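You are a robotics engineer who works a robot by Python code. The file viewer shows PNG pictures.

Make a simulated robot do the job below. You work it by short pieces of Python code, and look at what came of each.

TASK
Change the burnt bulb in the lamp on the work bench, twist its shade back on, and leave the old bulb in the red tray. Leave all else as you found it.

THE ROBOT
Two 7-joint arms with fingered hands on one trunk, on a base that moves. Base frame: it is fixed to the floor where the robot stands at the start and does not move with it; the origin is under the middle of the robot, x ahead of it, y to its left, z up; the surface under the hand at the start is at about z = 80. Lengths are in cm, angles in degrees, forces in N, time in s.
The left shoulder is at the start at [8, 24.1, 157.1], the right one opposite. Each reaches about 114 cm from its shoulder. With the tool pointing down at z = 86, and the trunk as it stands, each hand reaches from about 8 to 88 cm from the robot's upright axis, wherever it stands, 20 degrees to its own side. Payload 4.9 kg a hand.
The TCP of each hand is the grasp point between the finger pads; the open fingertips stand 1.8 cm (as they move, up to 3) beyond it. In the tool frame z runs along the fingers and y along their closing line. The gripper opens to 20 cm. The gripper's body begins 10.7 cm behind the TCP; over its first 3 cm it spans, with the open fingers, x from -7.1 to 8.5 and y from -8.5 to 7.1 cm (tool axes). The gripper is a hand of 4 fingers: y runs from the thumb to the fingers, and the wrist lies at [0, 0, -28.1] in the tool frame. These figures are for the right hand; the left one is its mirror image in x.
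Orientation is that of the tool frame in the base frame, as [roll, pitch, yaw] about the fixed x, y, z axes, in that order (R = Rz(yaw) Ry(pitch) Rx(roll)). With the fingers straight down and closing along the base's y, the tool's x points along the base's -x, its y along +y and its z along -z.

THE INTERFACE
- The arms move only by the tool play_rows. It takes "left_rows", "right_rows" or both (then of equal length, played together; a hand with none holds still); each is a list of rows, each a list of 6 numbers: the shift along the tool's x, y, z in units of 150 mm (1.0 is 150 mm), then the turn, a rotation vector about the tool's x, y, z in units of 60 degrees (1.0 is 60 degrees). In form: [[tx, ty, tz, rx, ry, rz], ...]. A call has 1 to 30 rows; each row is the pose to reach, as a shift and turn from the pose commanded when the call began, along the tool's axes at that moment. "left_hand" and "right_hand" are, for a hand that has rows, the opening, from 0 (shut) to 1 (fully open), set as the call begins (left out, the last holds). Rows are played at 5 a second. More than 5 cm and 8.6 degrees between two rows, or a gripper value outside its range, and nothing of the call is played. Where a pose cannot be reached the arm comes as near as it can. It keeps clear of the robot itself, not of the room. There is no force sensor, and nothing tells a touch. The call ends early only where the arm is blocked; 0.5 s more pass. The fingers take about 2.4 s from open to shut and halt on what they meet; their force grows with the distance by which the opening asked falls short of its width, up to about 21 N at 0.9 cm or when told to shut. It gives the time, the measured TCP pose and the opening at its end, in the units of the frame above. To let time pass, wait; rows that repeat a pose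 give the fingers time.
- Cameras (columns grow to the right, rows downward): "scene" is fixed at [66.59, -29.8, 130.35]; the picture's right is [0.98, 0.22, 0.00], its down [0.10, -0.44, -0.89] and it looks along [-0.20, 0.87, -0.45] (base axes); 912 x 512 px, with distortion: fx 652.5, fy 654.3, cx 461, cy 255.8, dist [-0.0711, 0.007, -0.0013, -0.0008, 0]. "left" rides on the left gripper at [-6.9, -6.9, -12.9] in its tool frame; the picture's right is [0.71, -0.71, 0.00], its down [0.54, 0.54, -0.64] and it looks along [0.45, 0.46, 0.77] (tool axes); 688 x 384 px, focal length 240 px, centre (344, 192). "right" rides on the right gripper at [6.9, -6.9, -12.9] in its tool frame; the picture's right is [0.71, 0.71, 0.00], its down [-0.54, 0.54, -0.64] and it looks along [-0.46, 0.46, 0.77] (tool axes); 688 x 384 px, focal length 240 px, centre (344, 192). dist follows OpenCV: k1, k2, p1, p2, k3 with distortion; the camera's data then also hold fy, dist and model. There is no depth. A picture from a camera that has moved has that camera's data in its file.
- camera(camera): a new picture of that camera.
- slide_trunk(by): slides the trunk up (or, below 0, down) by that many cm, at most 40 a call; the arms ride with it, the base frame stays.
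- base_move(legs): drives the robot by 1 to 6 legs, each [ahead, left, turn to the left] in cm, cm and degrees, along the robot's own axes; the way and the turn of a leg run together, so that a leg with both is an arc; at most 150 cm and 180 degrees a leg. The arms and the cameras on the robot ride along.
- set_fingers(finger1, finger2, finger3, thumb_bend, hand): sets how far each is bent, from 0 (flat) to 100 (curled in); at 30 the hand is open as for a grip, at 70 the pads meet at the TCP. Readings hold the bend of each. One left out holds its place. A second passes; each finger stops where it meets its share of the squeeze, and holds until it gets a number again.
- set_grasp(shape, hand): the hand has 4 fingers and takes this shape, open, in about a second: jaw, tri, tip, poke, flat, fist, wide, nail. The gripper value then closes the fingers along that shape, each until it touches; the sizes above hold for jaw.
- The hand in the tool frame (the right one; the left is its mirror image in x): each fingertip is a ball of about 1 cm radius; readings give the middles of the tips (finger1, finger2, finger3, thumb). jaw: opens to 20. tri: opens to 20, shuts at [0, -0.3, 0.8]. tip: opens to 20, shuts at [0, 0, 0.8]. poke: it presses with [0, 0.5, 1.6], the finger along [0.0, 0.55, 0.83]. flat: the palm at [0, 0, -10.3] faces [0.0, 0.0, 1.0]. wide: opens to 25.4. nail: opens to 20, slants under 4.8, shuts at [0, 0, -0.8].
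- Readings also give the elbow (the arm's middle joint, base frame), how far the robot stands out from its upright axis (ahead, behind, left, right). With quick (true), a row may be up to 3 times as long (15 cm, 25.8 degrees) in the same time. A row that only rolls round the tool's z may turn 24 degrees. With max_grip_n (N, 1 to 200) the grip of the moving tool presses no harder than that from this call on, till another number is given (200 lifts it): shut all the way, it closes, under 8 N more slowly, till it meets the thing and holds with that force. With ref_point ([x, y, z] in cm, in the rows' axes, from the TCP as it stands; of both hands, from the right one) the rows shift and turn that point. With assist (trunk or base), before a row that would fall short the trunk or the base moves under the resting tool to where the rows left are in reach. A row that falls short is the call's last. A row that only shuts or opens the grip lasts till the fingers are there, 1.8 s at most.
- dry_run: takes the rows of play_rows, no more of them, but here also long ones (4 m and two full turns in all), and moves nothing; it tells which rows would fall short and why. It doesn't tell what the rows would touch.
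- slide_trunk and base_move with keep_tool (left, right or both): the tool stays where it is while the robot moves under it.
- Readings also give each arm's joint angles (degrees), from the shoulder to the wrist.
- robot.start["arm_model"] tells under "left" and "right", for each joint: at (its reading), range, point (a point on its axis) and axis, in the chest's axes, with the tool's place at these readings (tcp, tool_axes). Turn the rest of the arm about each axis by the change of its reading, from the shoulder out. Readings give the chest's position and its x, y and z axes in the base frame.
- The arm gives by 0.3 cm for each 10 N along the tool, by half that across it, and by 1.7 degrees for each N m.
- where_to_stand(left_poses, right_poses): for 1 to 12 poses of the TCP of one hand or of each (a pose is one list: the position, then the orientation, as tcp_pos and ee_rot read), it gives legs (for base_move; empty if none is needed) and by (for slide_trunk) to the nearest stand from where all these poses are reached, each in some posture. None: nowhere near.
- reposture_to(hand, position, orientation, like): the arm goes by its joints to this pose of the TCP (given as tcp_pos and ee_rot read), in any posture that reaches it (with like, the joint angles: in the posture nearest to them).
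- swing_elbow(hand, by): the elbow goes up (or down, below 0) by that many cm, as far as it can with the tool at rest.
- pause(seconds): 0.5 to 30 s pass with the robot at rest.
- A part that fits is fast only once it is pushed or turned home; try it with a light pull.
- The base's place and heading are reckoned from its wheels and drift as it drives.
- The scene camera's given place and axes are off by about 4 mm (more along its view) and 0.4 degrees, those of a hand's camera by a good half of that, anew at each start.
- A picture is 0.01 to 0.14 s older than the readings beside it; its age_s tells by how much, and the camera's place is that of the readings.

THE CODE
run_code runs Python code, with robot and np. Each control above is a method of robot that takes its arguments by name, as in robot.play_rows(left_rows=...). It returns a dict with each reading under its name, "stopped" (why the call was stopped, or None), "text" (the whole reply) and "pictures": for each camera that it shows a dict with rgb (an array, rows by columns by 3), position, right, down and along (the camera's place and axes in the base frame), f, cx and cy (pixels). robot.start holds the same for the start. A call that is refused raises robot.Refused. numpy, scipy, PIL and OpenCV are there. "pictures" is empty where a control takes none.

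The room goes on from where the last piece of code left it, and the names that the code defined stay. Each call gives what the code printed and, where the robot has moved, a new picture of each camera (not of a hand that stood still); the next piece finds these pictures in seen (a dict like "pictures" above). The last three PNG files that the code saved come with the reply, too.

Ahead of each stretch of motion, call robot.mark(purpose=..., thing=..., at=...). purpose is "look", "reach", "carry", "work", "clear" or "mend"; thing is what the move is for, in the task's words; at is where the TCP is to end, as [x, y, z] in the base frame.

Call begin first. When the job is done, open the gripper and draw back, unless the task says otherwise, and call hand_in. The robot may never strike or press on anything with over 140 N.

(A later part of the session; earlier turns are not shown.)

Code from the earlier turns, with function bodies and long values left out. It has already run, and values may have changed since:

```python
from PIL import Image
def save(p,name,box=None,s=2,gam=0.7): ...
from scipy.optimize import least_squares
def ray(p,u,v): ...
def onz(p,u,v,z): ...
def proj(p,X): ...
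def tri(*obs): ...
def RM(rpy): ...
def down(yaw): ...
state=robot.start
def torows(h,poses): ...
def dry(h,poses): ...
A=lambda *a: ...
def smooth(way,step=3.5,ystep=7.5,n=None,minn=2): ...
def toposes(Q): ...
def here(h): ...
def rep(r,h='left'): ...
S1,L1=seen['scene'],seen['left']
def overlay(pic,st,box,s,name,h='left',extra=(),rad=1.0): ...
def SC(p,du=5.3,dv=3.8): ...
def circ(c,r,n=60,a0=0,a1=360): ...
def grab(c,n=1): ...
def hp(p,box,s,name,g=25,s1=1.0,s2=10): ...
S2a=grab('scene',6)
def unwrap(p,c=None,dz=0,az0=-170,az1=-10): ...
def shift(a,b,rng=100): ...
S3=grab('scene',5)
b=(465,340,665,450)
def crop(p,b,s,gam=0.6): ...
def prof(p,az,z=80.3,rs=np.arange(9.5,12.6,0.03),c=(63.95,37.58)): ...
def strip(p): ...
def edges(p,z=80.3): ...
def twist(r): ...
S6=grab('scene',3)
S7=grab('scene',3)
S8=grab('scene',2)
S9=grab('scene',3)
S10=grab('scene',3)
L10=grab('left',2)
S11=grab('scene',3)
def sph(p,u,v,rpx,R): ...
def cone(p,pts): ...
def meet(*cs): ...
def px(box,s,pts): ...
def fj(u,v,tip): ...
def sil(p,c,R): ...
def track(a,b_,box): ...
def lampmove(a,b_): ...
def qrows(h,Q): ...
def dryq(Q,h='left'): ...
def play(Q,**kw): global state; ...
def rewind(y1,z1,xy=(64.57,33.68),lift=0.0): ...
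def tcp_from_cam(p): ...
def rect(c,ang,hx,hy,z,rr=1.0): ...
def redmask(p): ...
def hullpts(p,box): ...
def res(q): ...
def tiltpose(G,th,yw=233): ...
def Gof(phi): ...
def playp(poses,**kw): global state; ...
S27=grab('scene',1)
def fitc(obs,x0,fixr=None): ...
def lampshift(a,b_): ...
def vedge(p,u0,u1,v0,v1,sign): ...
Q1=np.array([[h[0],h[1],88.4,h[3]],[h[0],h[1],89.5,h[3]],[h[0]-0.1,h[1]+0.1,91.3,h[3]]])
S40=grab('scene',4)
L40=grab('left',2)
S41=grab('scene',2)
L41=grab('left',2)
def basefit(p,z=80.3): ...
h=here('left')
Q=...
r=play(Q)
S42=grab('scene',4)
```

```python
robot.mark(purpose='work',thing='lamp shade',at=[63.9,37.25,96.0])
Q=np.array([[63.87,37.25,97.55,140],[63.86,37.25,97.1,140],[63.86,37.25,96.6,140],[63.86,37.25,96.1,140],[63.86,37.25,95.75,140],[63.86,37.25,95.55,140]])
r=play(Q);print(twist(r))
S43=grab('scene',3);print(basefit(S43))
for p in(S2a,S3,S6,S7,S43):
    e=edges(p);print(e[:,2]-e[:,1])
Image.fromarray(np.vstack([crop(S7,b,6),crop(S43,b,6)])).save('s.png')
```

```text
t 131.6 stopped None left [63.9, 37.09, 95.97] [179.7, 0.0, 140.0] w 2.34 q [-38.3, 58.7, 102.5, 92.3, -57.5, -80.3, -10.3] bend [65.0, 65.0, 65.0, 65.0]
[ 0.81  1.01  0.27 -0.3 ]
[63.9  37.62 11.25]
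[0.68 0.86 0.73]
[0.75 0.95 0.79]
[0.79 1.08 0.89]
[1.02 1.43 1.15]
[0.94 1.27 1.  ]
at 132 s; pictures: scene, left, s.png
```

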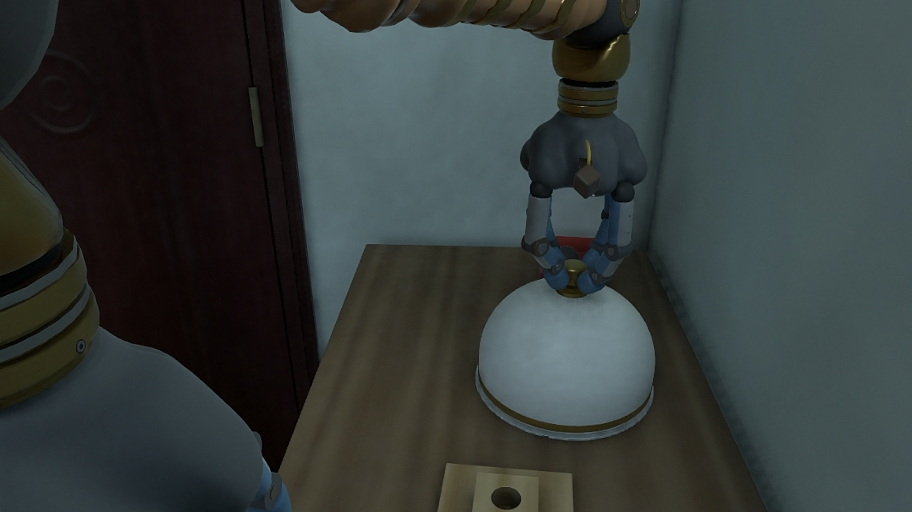

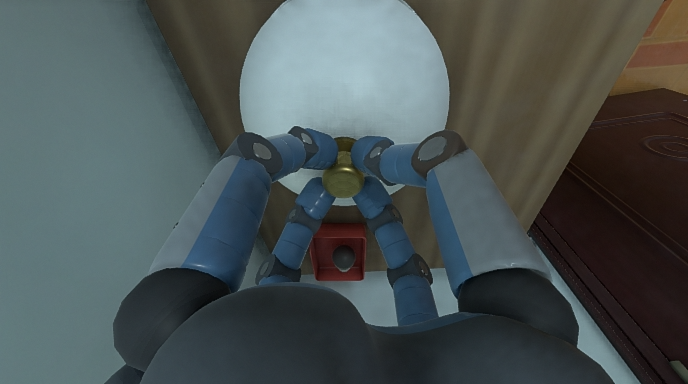

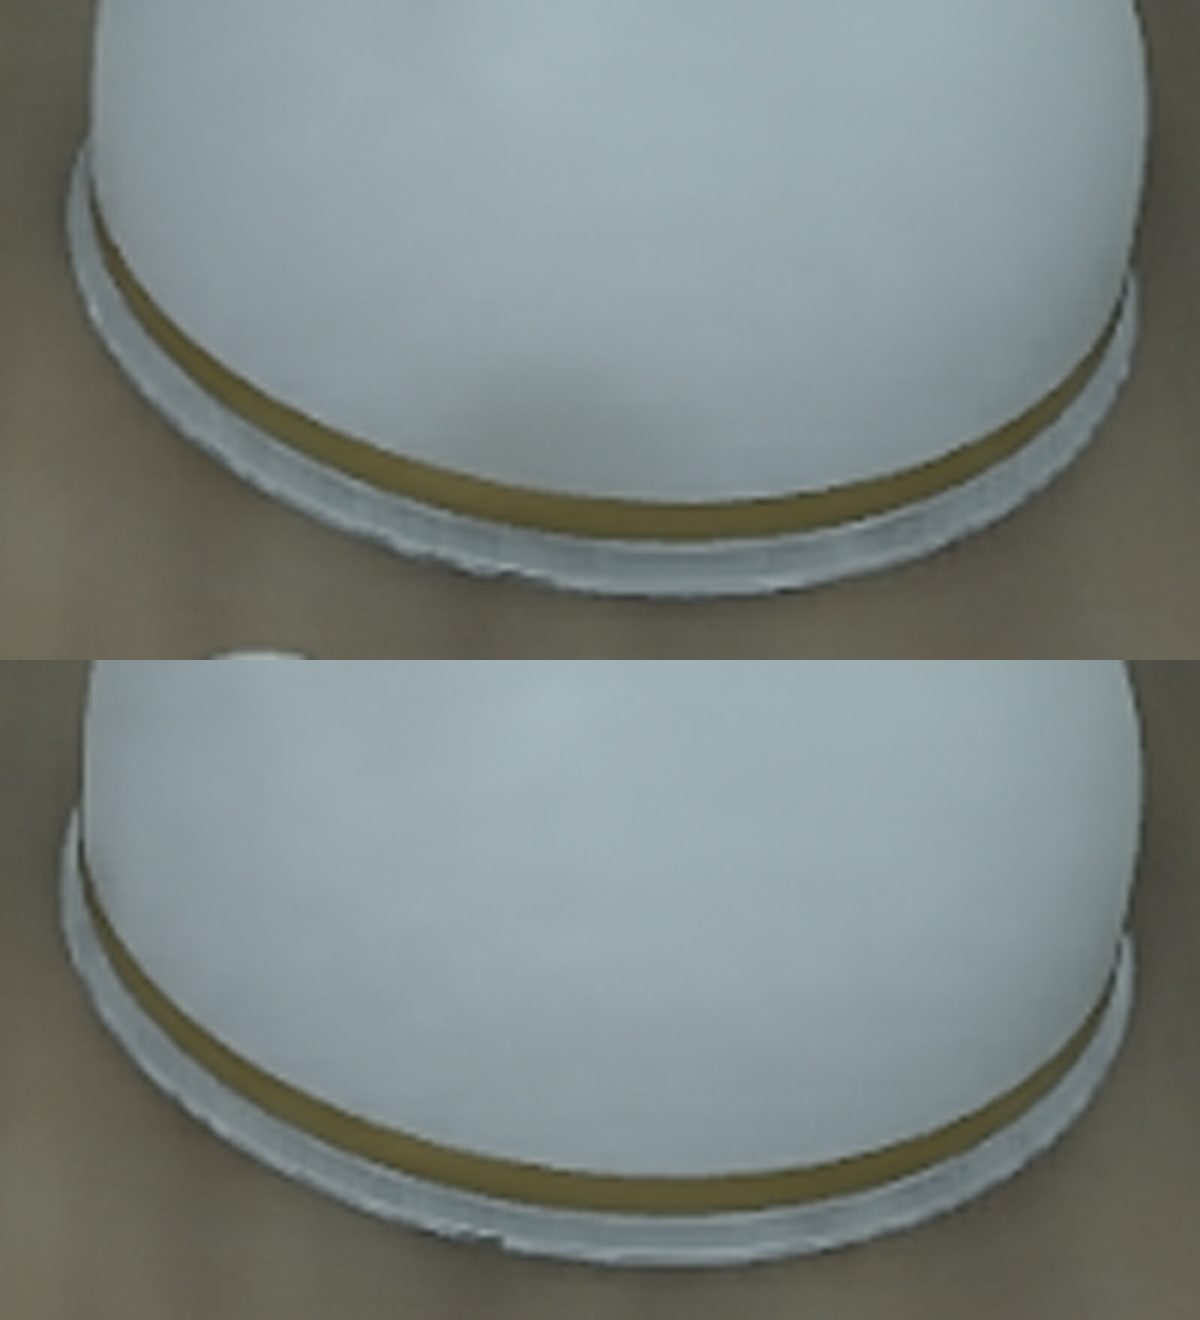

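```python
h=here('left')
r=play(smooth([h,[63.86,37.25,95.25,60]],ystep=8));print(twist(r),'lag',r['left_ee_rot'][2]-60)
S44=grab('scene',3);e=edges(S44);print(e[:,2]-e[:,1],e[:,2],edges(S43)[:,2])
Image.fromarray(np.vstack([crop(S2a,b,6),crop(S44,b,6)])).save('s.png')
```

```text
t 134.2 stopped None left [63.87, 37.23, 95.61] [179.8, -0.3, 59.9] w 2.36 q [-40.1, 45.4, 89.8, 92.1, -45.2, -91.2, -81.4] bend [66.0, 65.0, 65.0, 65.0]
[-1.98 -5.15 -6.05 -0.3 ] lag -0.10000000000000142
[0.74 0.97 0.75] [11.24 11.3  11.2 ] [11.21 11.29 11.2 ]
at 134 s; pictures: scene, left, s.png
```

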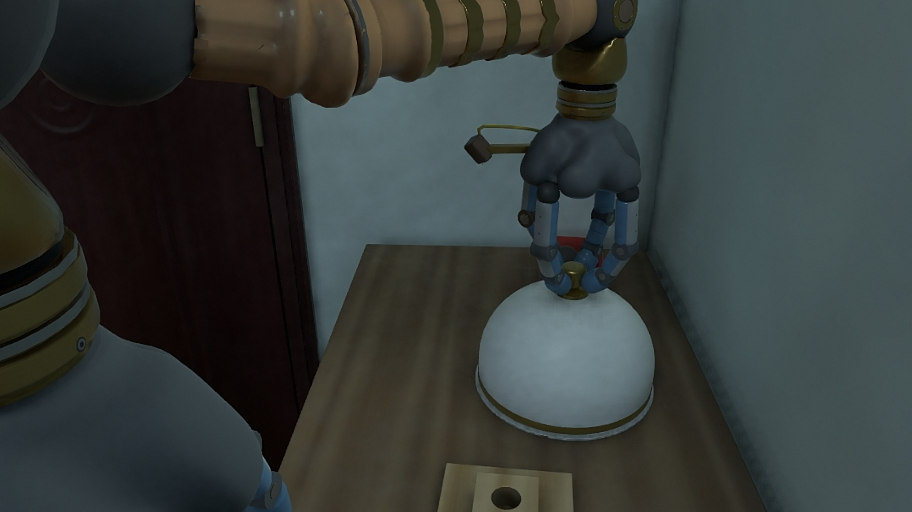

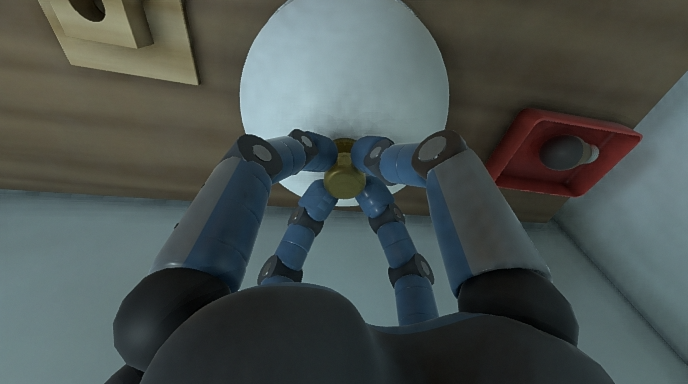

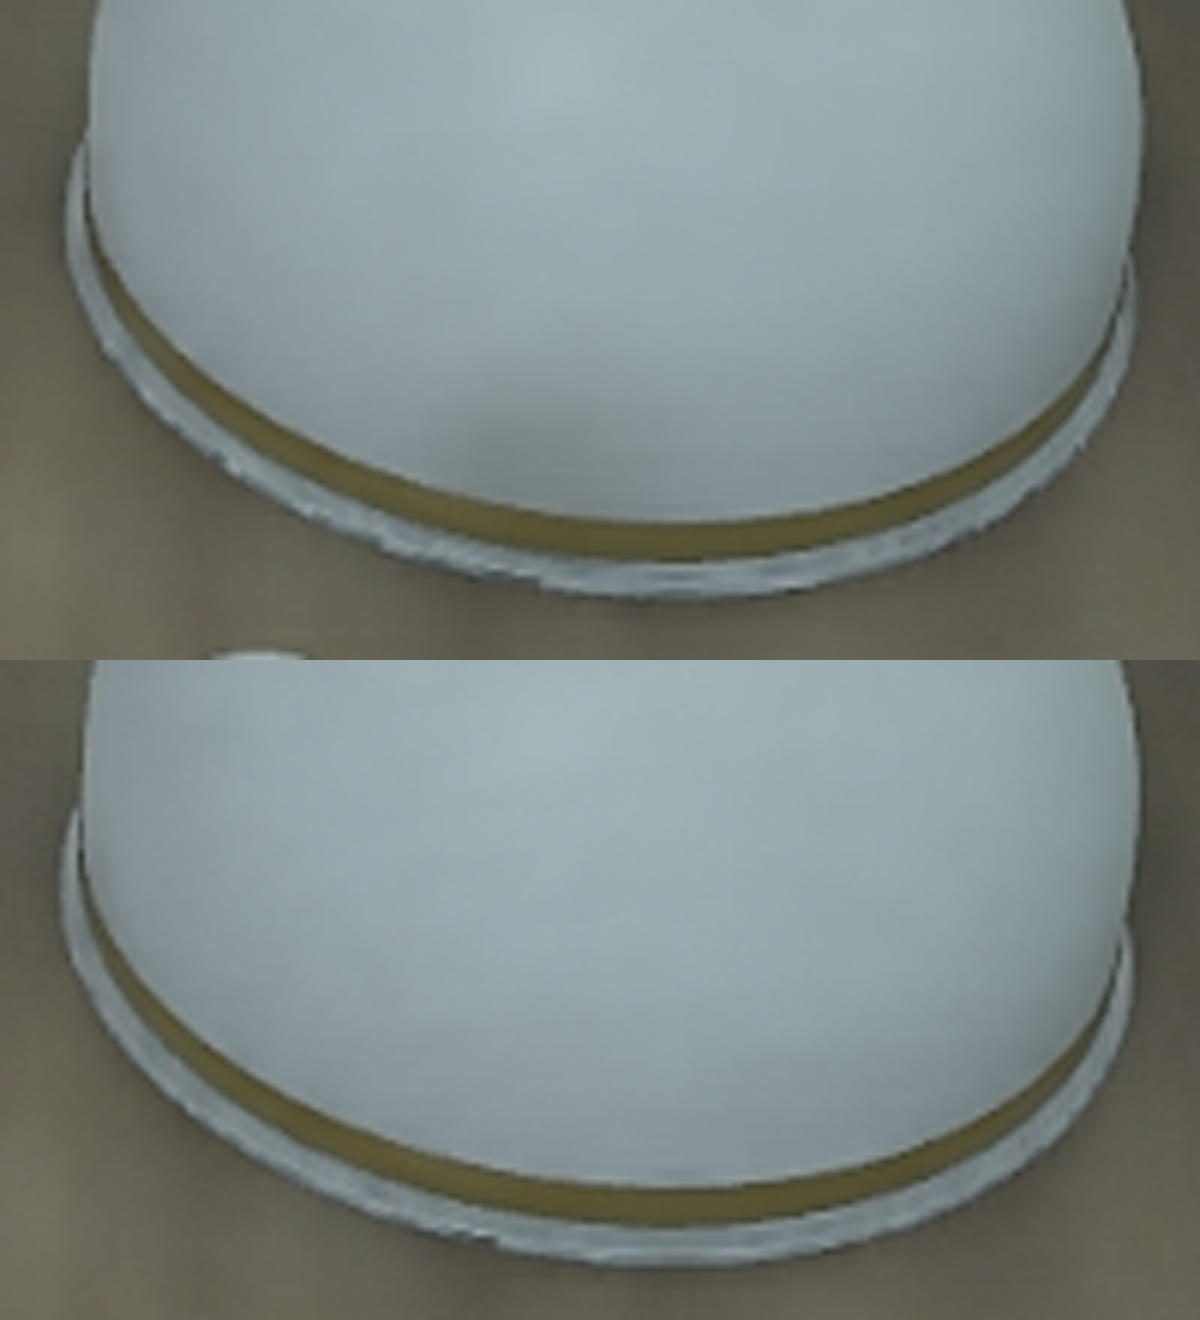

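```python
for y1 in (42,30,18):
    h=here('left')
    r=play(smooth([h,[63.86,37.25,h[2]-0.04,y1]],ystep=6))
    cur=grab('scene',3);e=edges(cur);lag=r['left_ee_rot'][2]-y1
    print('lag',round(lag,2),twist(r),'gap',e[:,2]-e[:,1],e[:,2],e[:,0])
    if lag>0.55: break
S45=cur;print(edges(S2a)[:,2]-edges(S2a)[:,0],e[:,2]-e[:,0])
Image.fromarray(np.vstack([crop(S2a,b,6),crop(S45,b,6)])).save('s.png')
```

```text
t 135.4 stopped None left [63.89, 37.28, 95.56] [-179.8, -0.4, 42.2] w 2.34 q [-40.0, 42.1, 86.3, 92.0, -42.1, -93.4, -96.4] bend [66.0, 65.0, 65.0, 65.0]
lag 0.2 [-1.98 -5.15 -6.05 -0.3 ] gap [0.68 0.89 0.71] [11.23 11.3  11.21] [9.74 9.27 9.65]
t 136.5 stopped None left [63.79, 37.32, 95.6] [-179.8, -0.4, 30.9] w 2.3 q [-39.7, 40.1, 84.1, 91.9, -40.0, -94.7, -106.2] bend [66.0, 65.0, 65.0, 65.0]
lag 0.9 [ -9.28 -11.54  -9.71  -0.3 ] gap [0.66 0.91 0.7 ] [11.23 11.37 11.25] [9.74 9.3  9.71]
[1.53 2.04 1.6 ] [1.49 2.07 1.54]
at 136 s; pictures: scene, left, s.png
```

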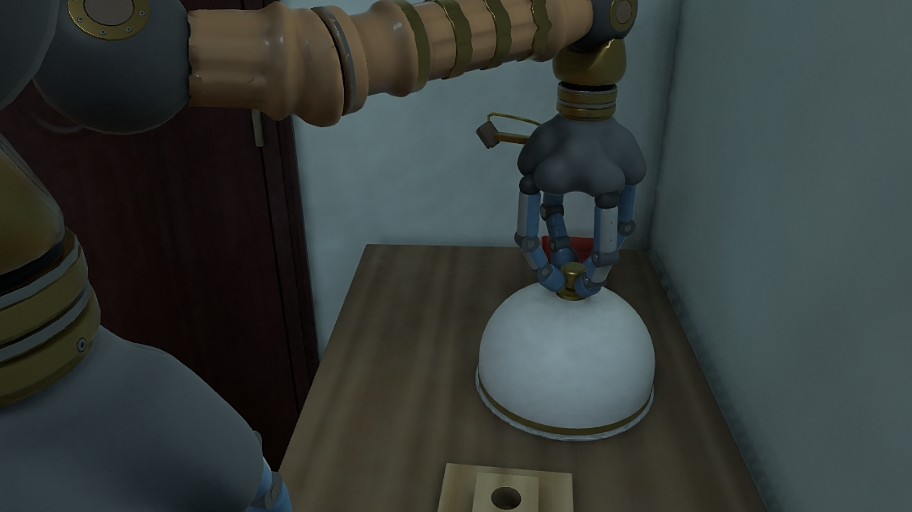

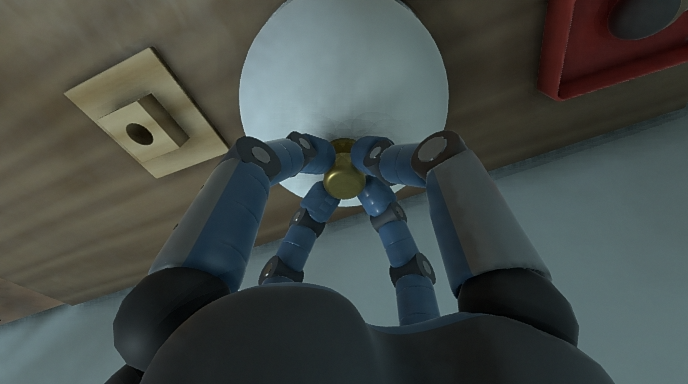

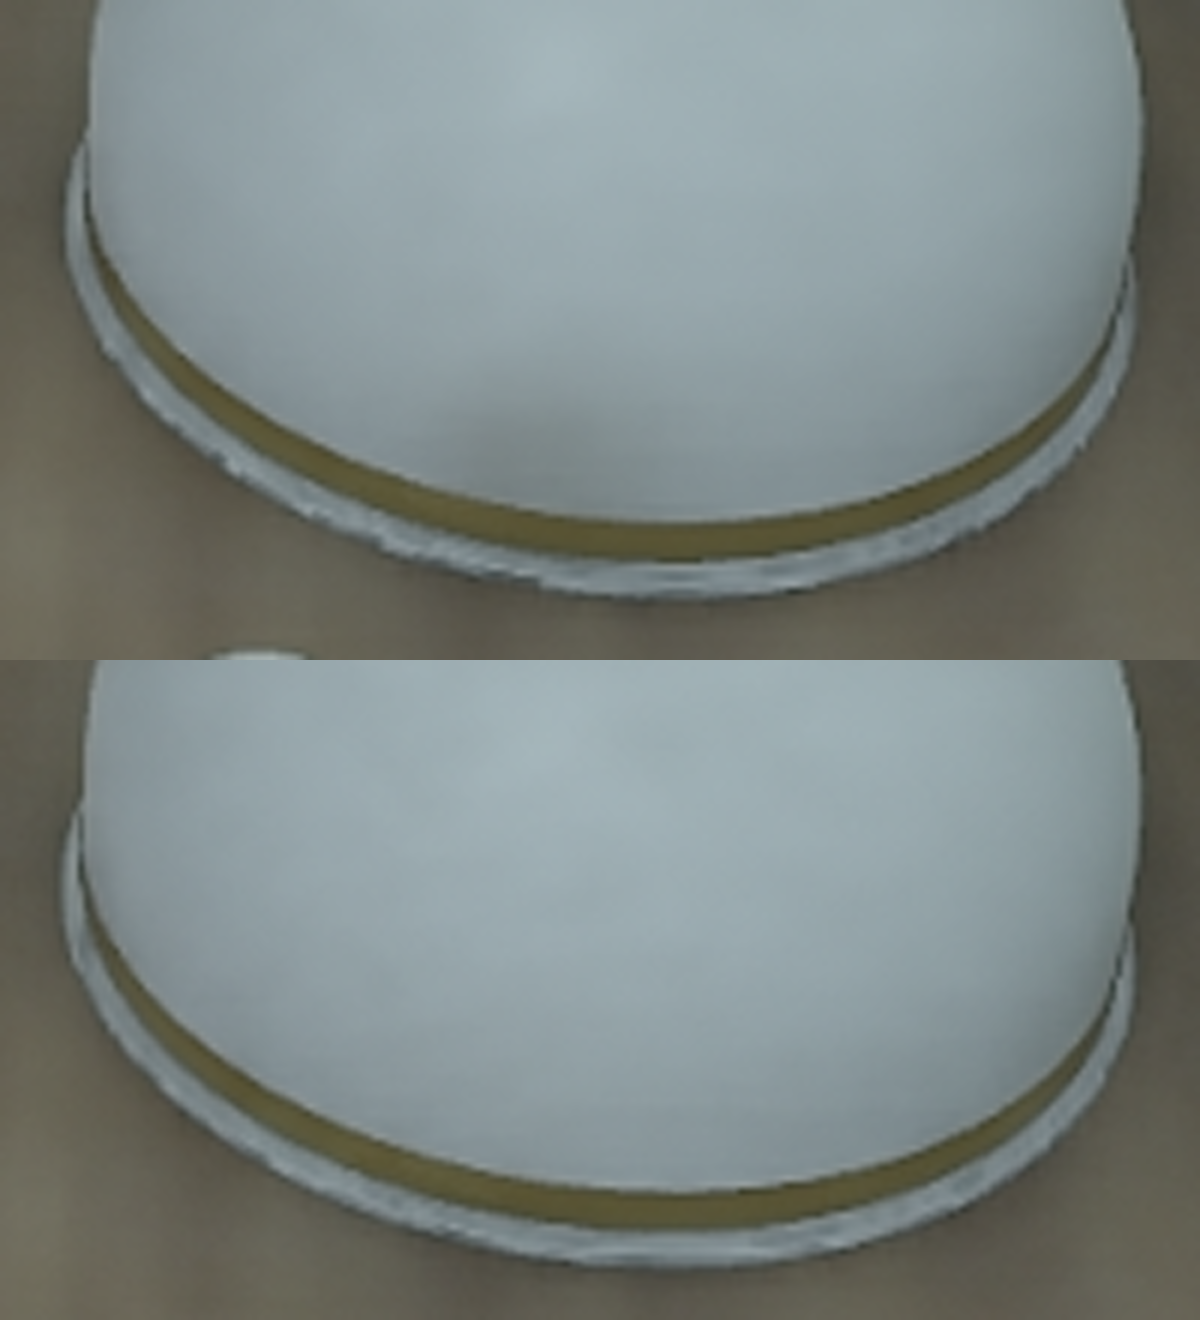

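```python
h=here('left')
robot.mark(purpose='clear',thing='lamp shade',at=[46,44,106])
Q=np.vstack([[h,h],smooth([h,[63.6,37.3,100.5,32],[57,40,105.5,45],[46,44,106,65]],step=2.8)])
print(dryq(Q))
r=play(Q,left_hand=1.0)
S46=grab('scene',4);e=edges(S46);print('gap',e[:,2]-e[:,1],'start',edges(S1)[:,2]-edges(S1)[:,1],e[:,2]-edges(S1)[:,2])
print('tray',track(S10,S46,(590,236,610,262)),'stand',track(S1,S46,(555,465,580,495)))
save(S46,'s.png',(420,210,700,512),4,0.65)
```

```text
every row is in reach
t 141.9 stopped None left [45.88, 43.97, 106.32] [179.7, -0.3, 64.9] w 19.93 q [-42.0, 51.7, 102.7, 123.8, -50.8, -101.4, -107.1] bend [30.0, 30.0, 30.0, 30.0]
gap [0.65 0.9  0.71] start [0.69 0.86 0.73] [0.22 0.3  0.19]
tray [0.07 0.06 0.99] stand [-0.74 -0.04  1.  ]
at 142 s; pictures: scene, left, s.png
```

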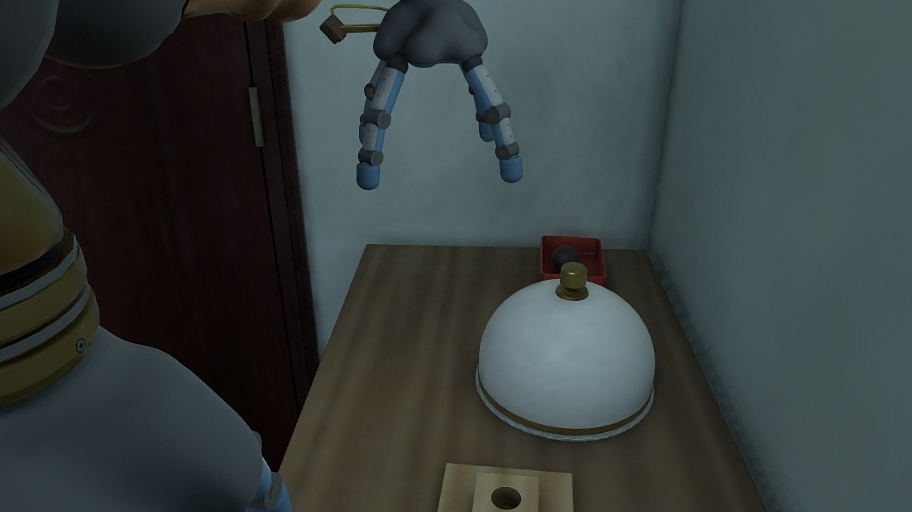

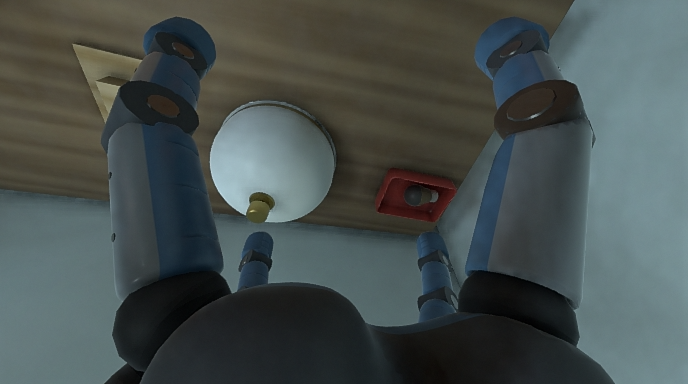

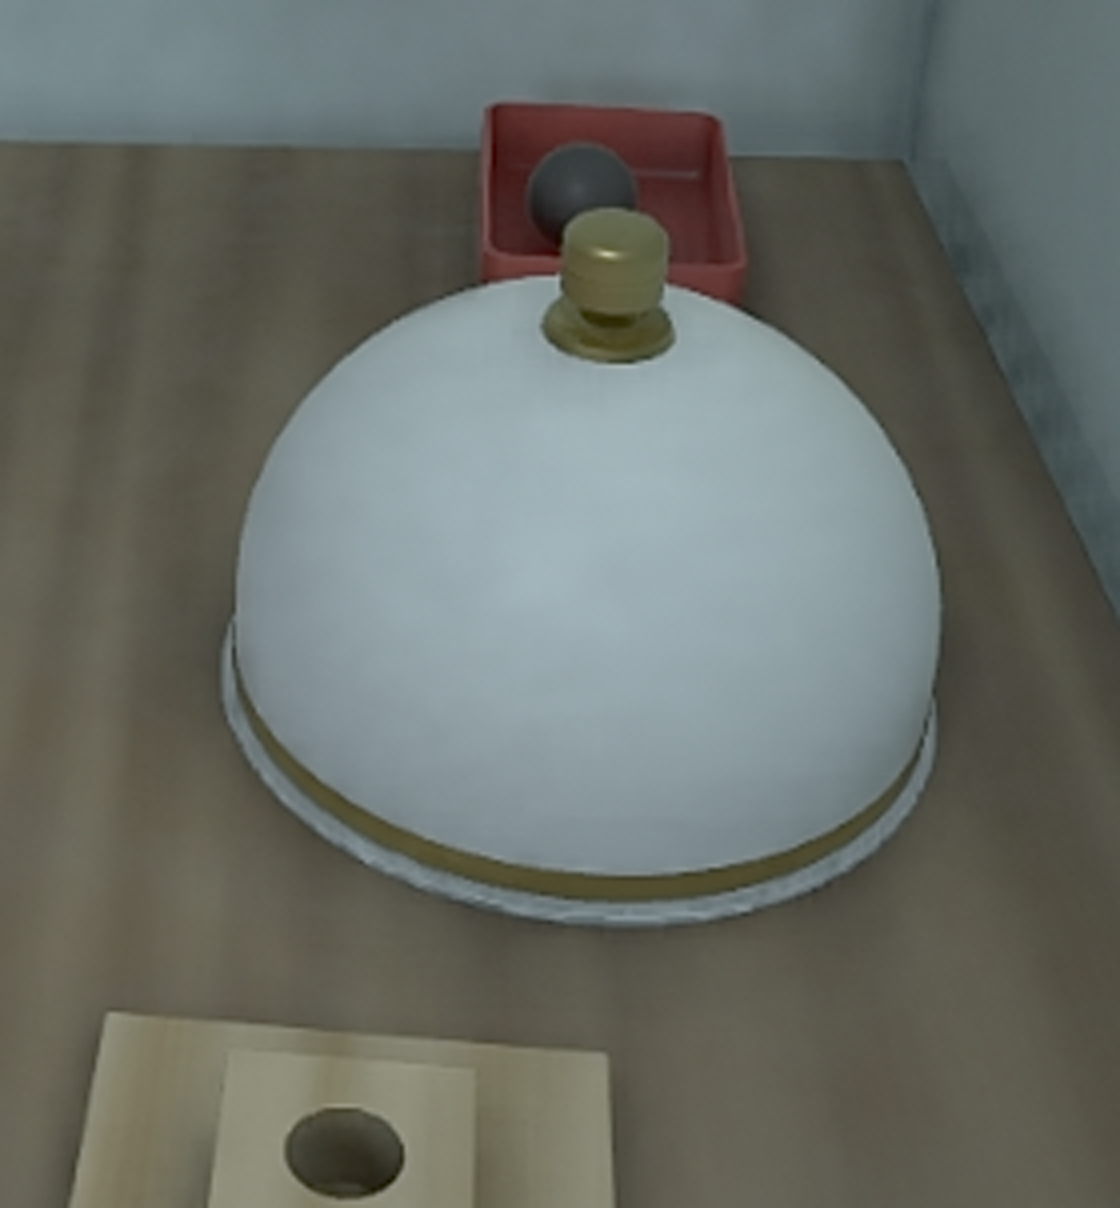

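Request:
hand_in()

```text
Handed in.
```

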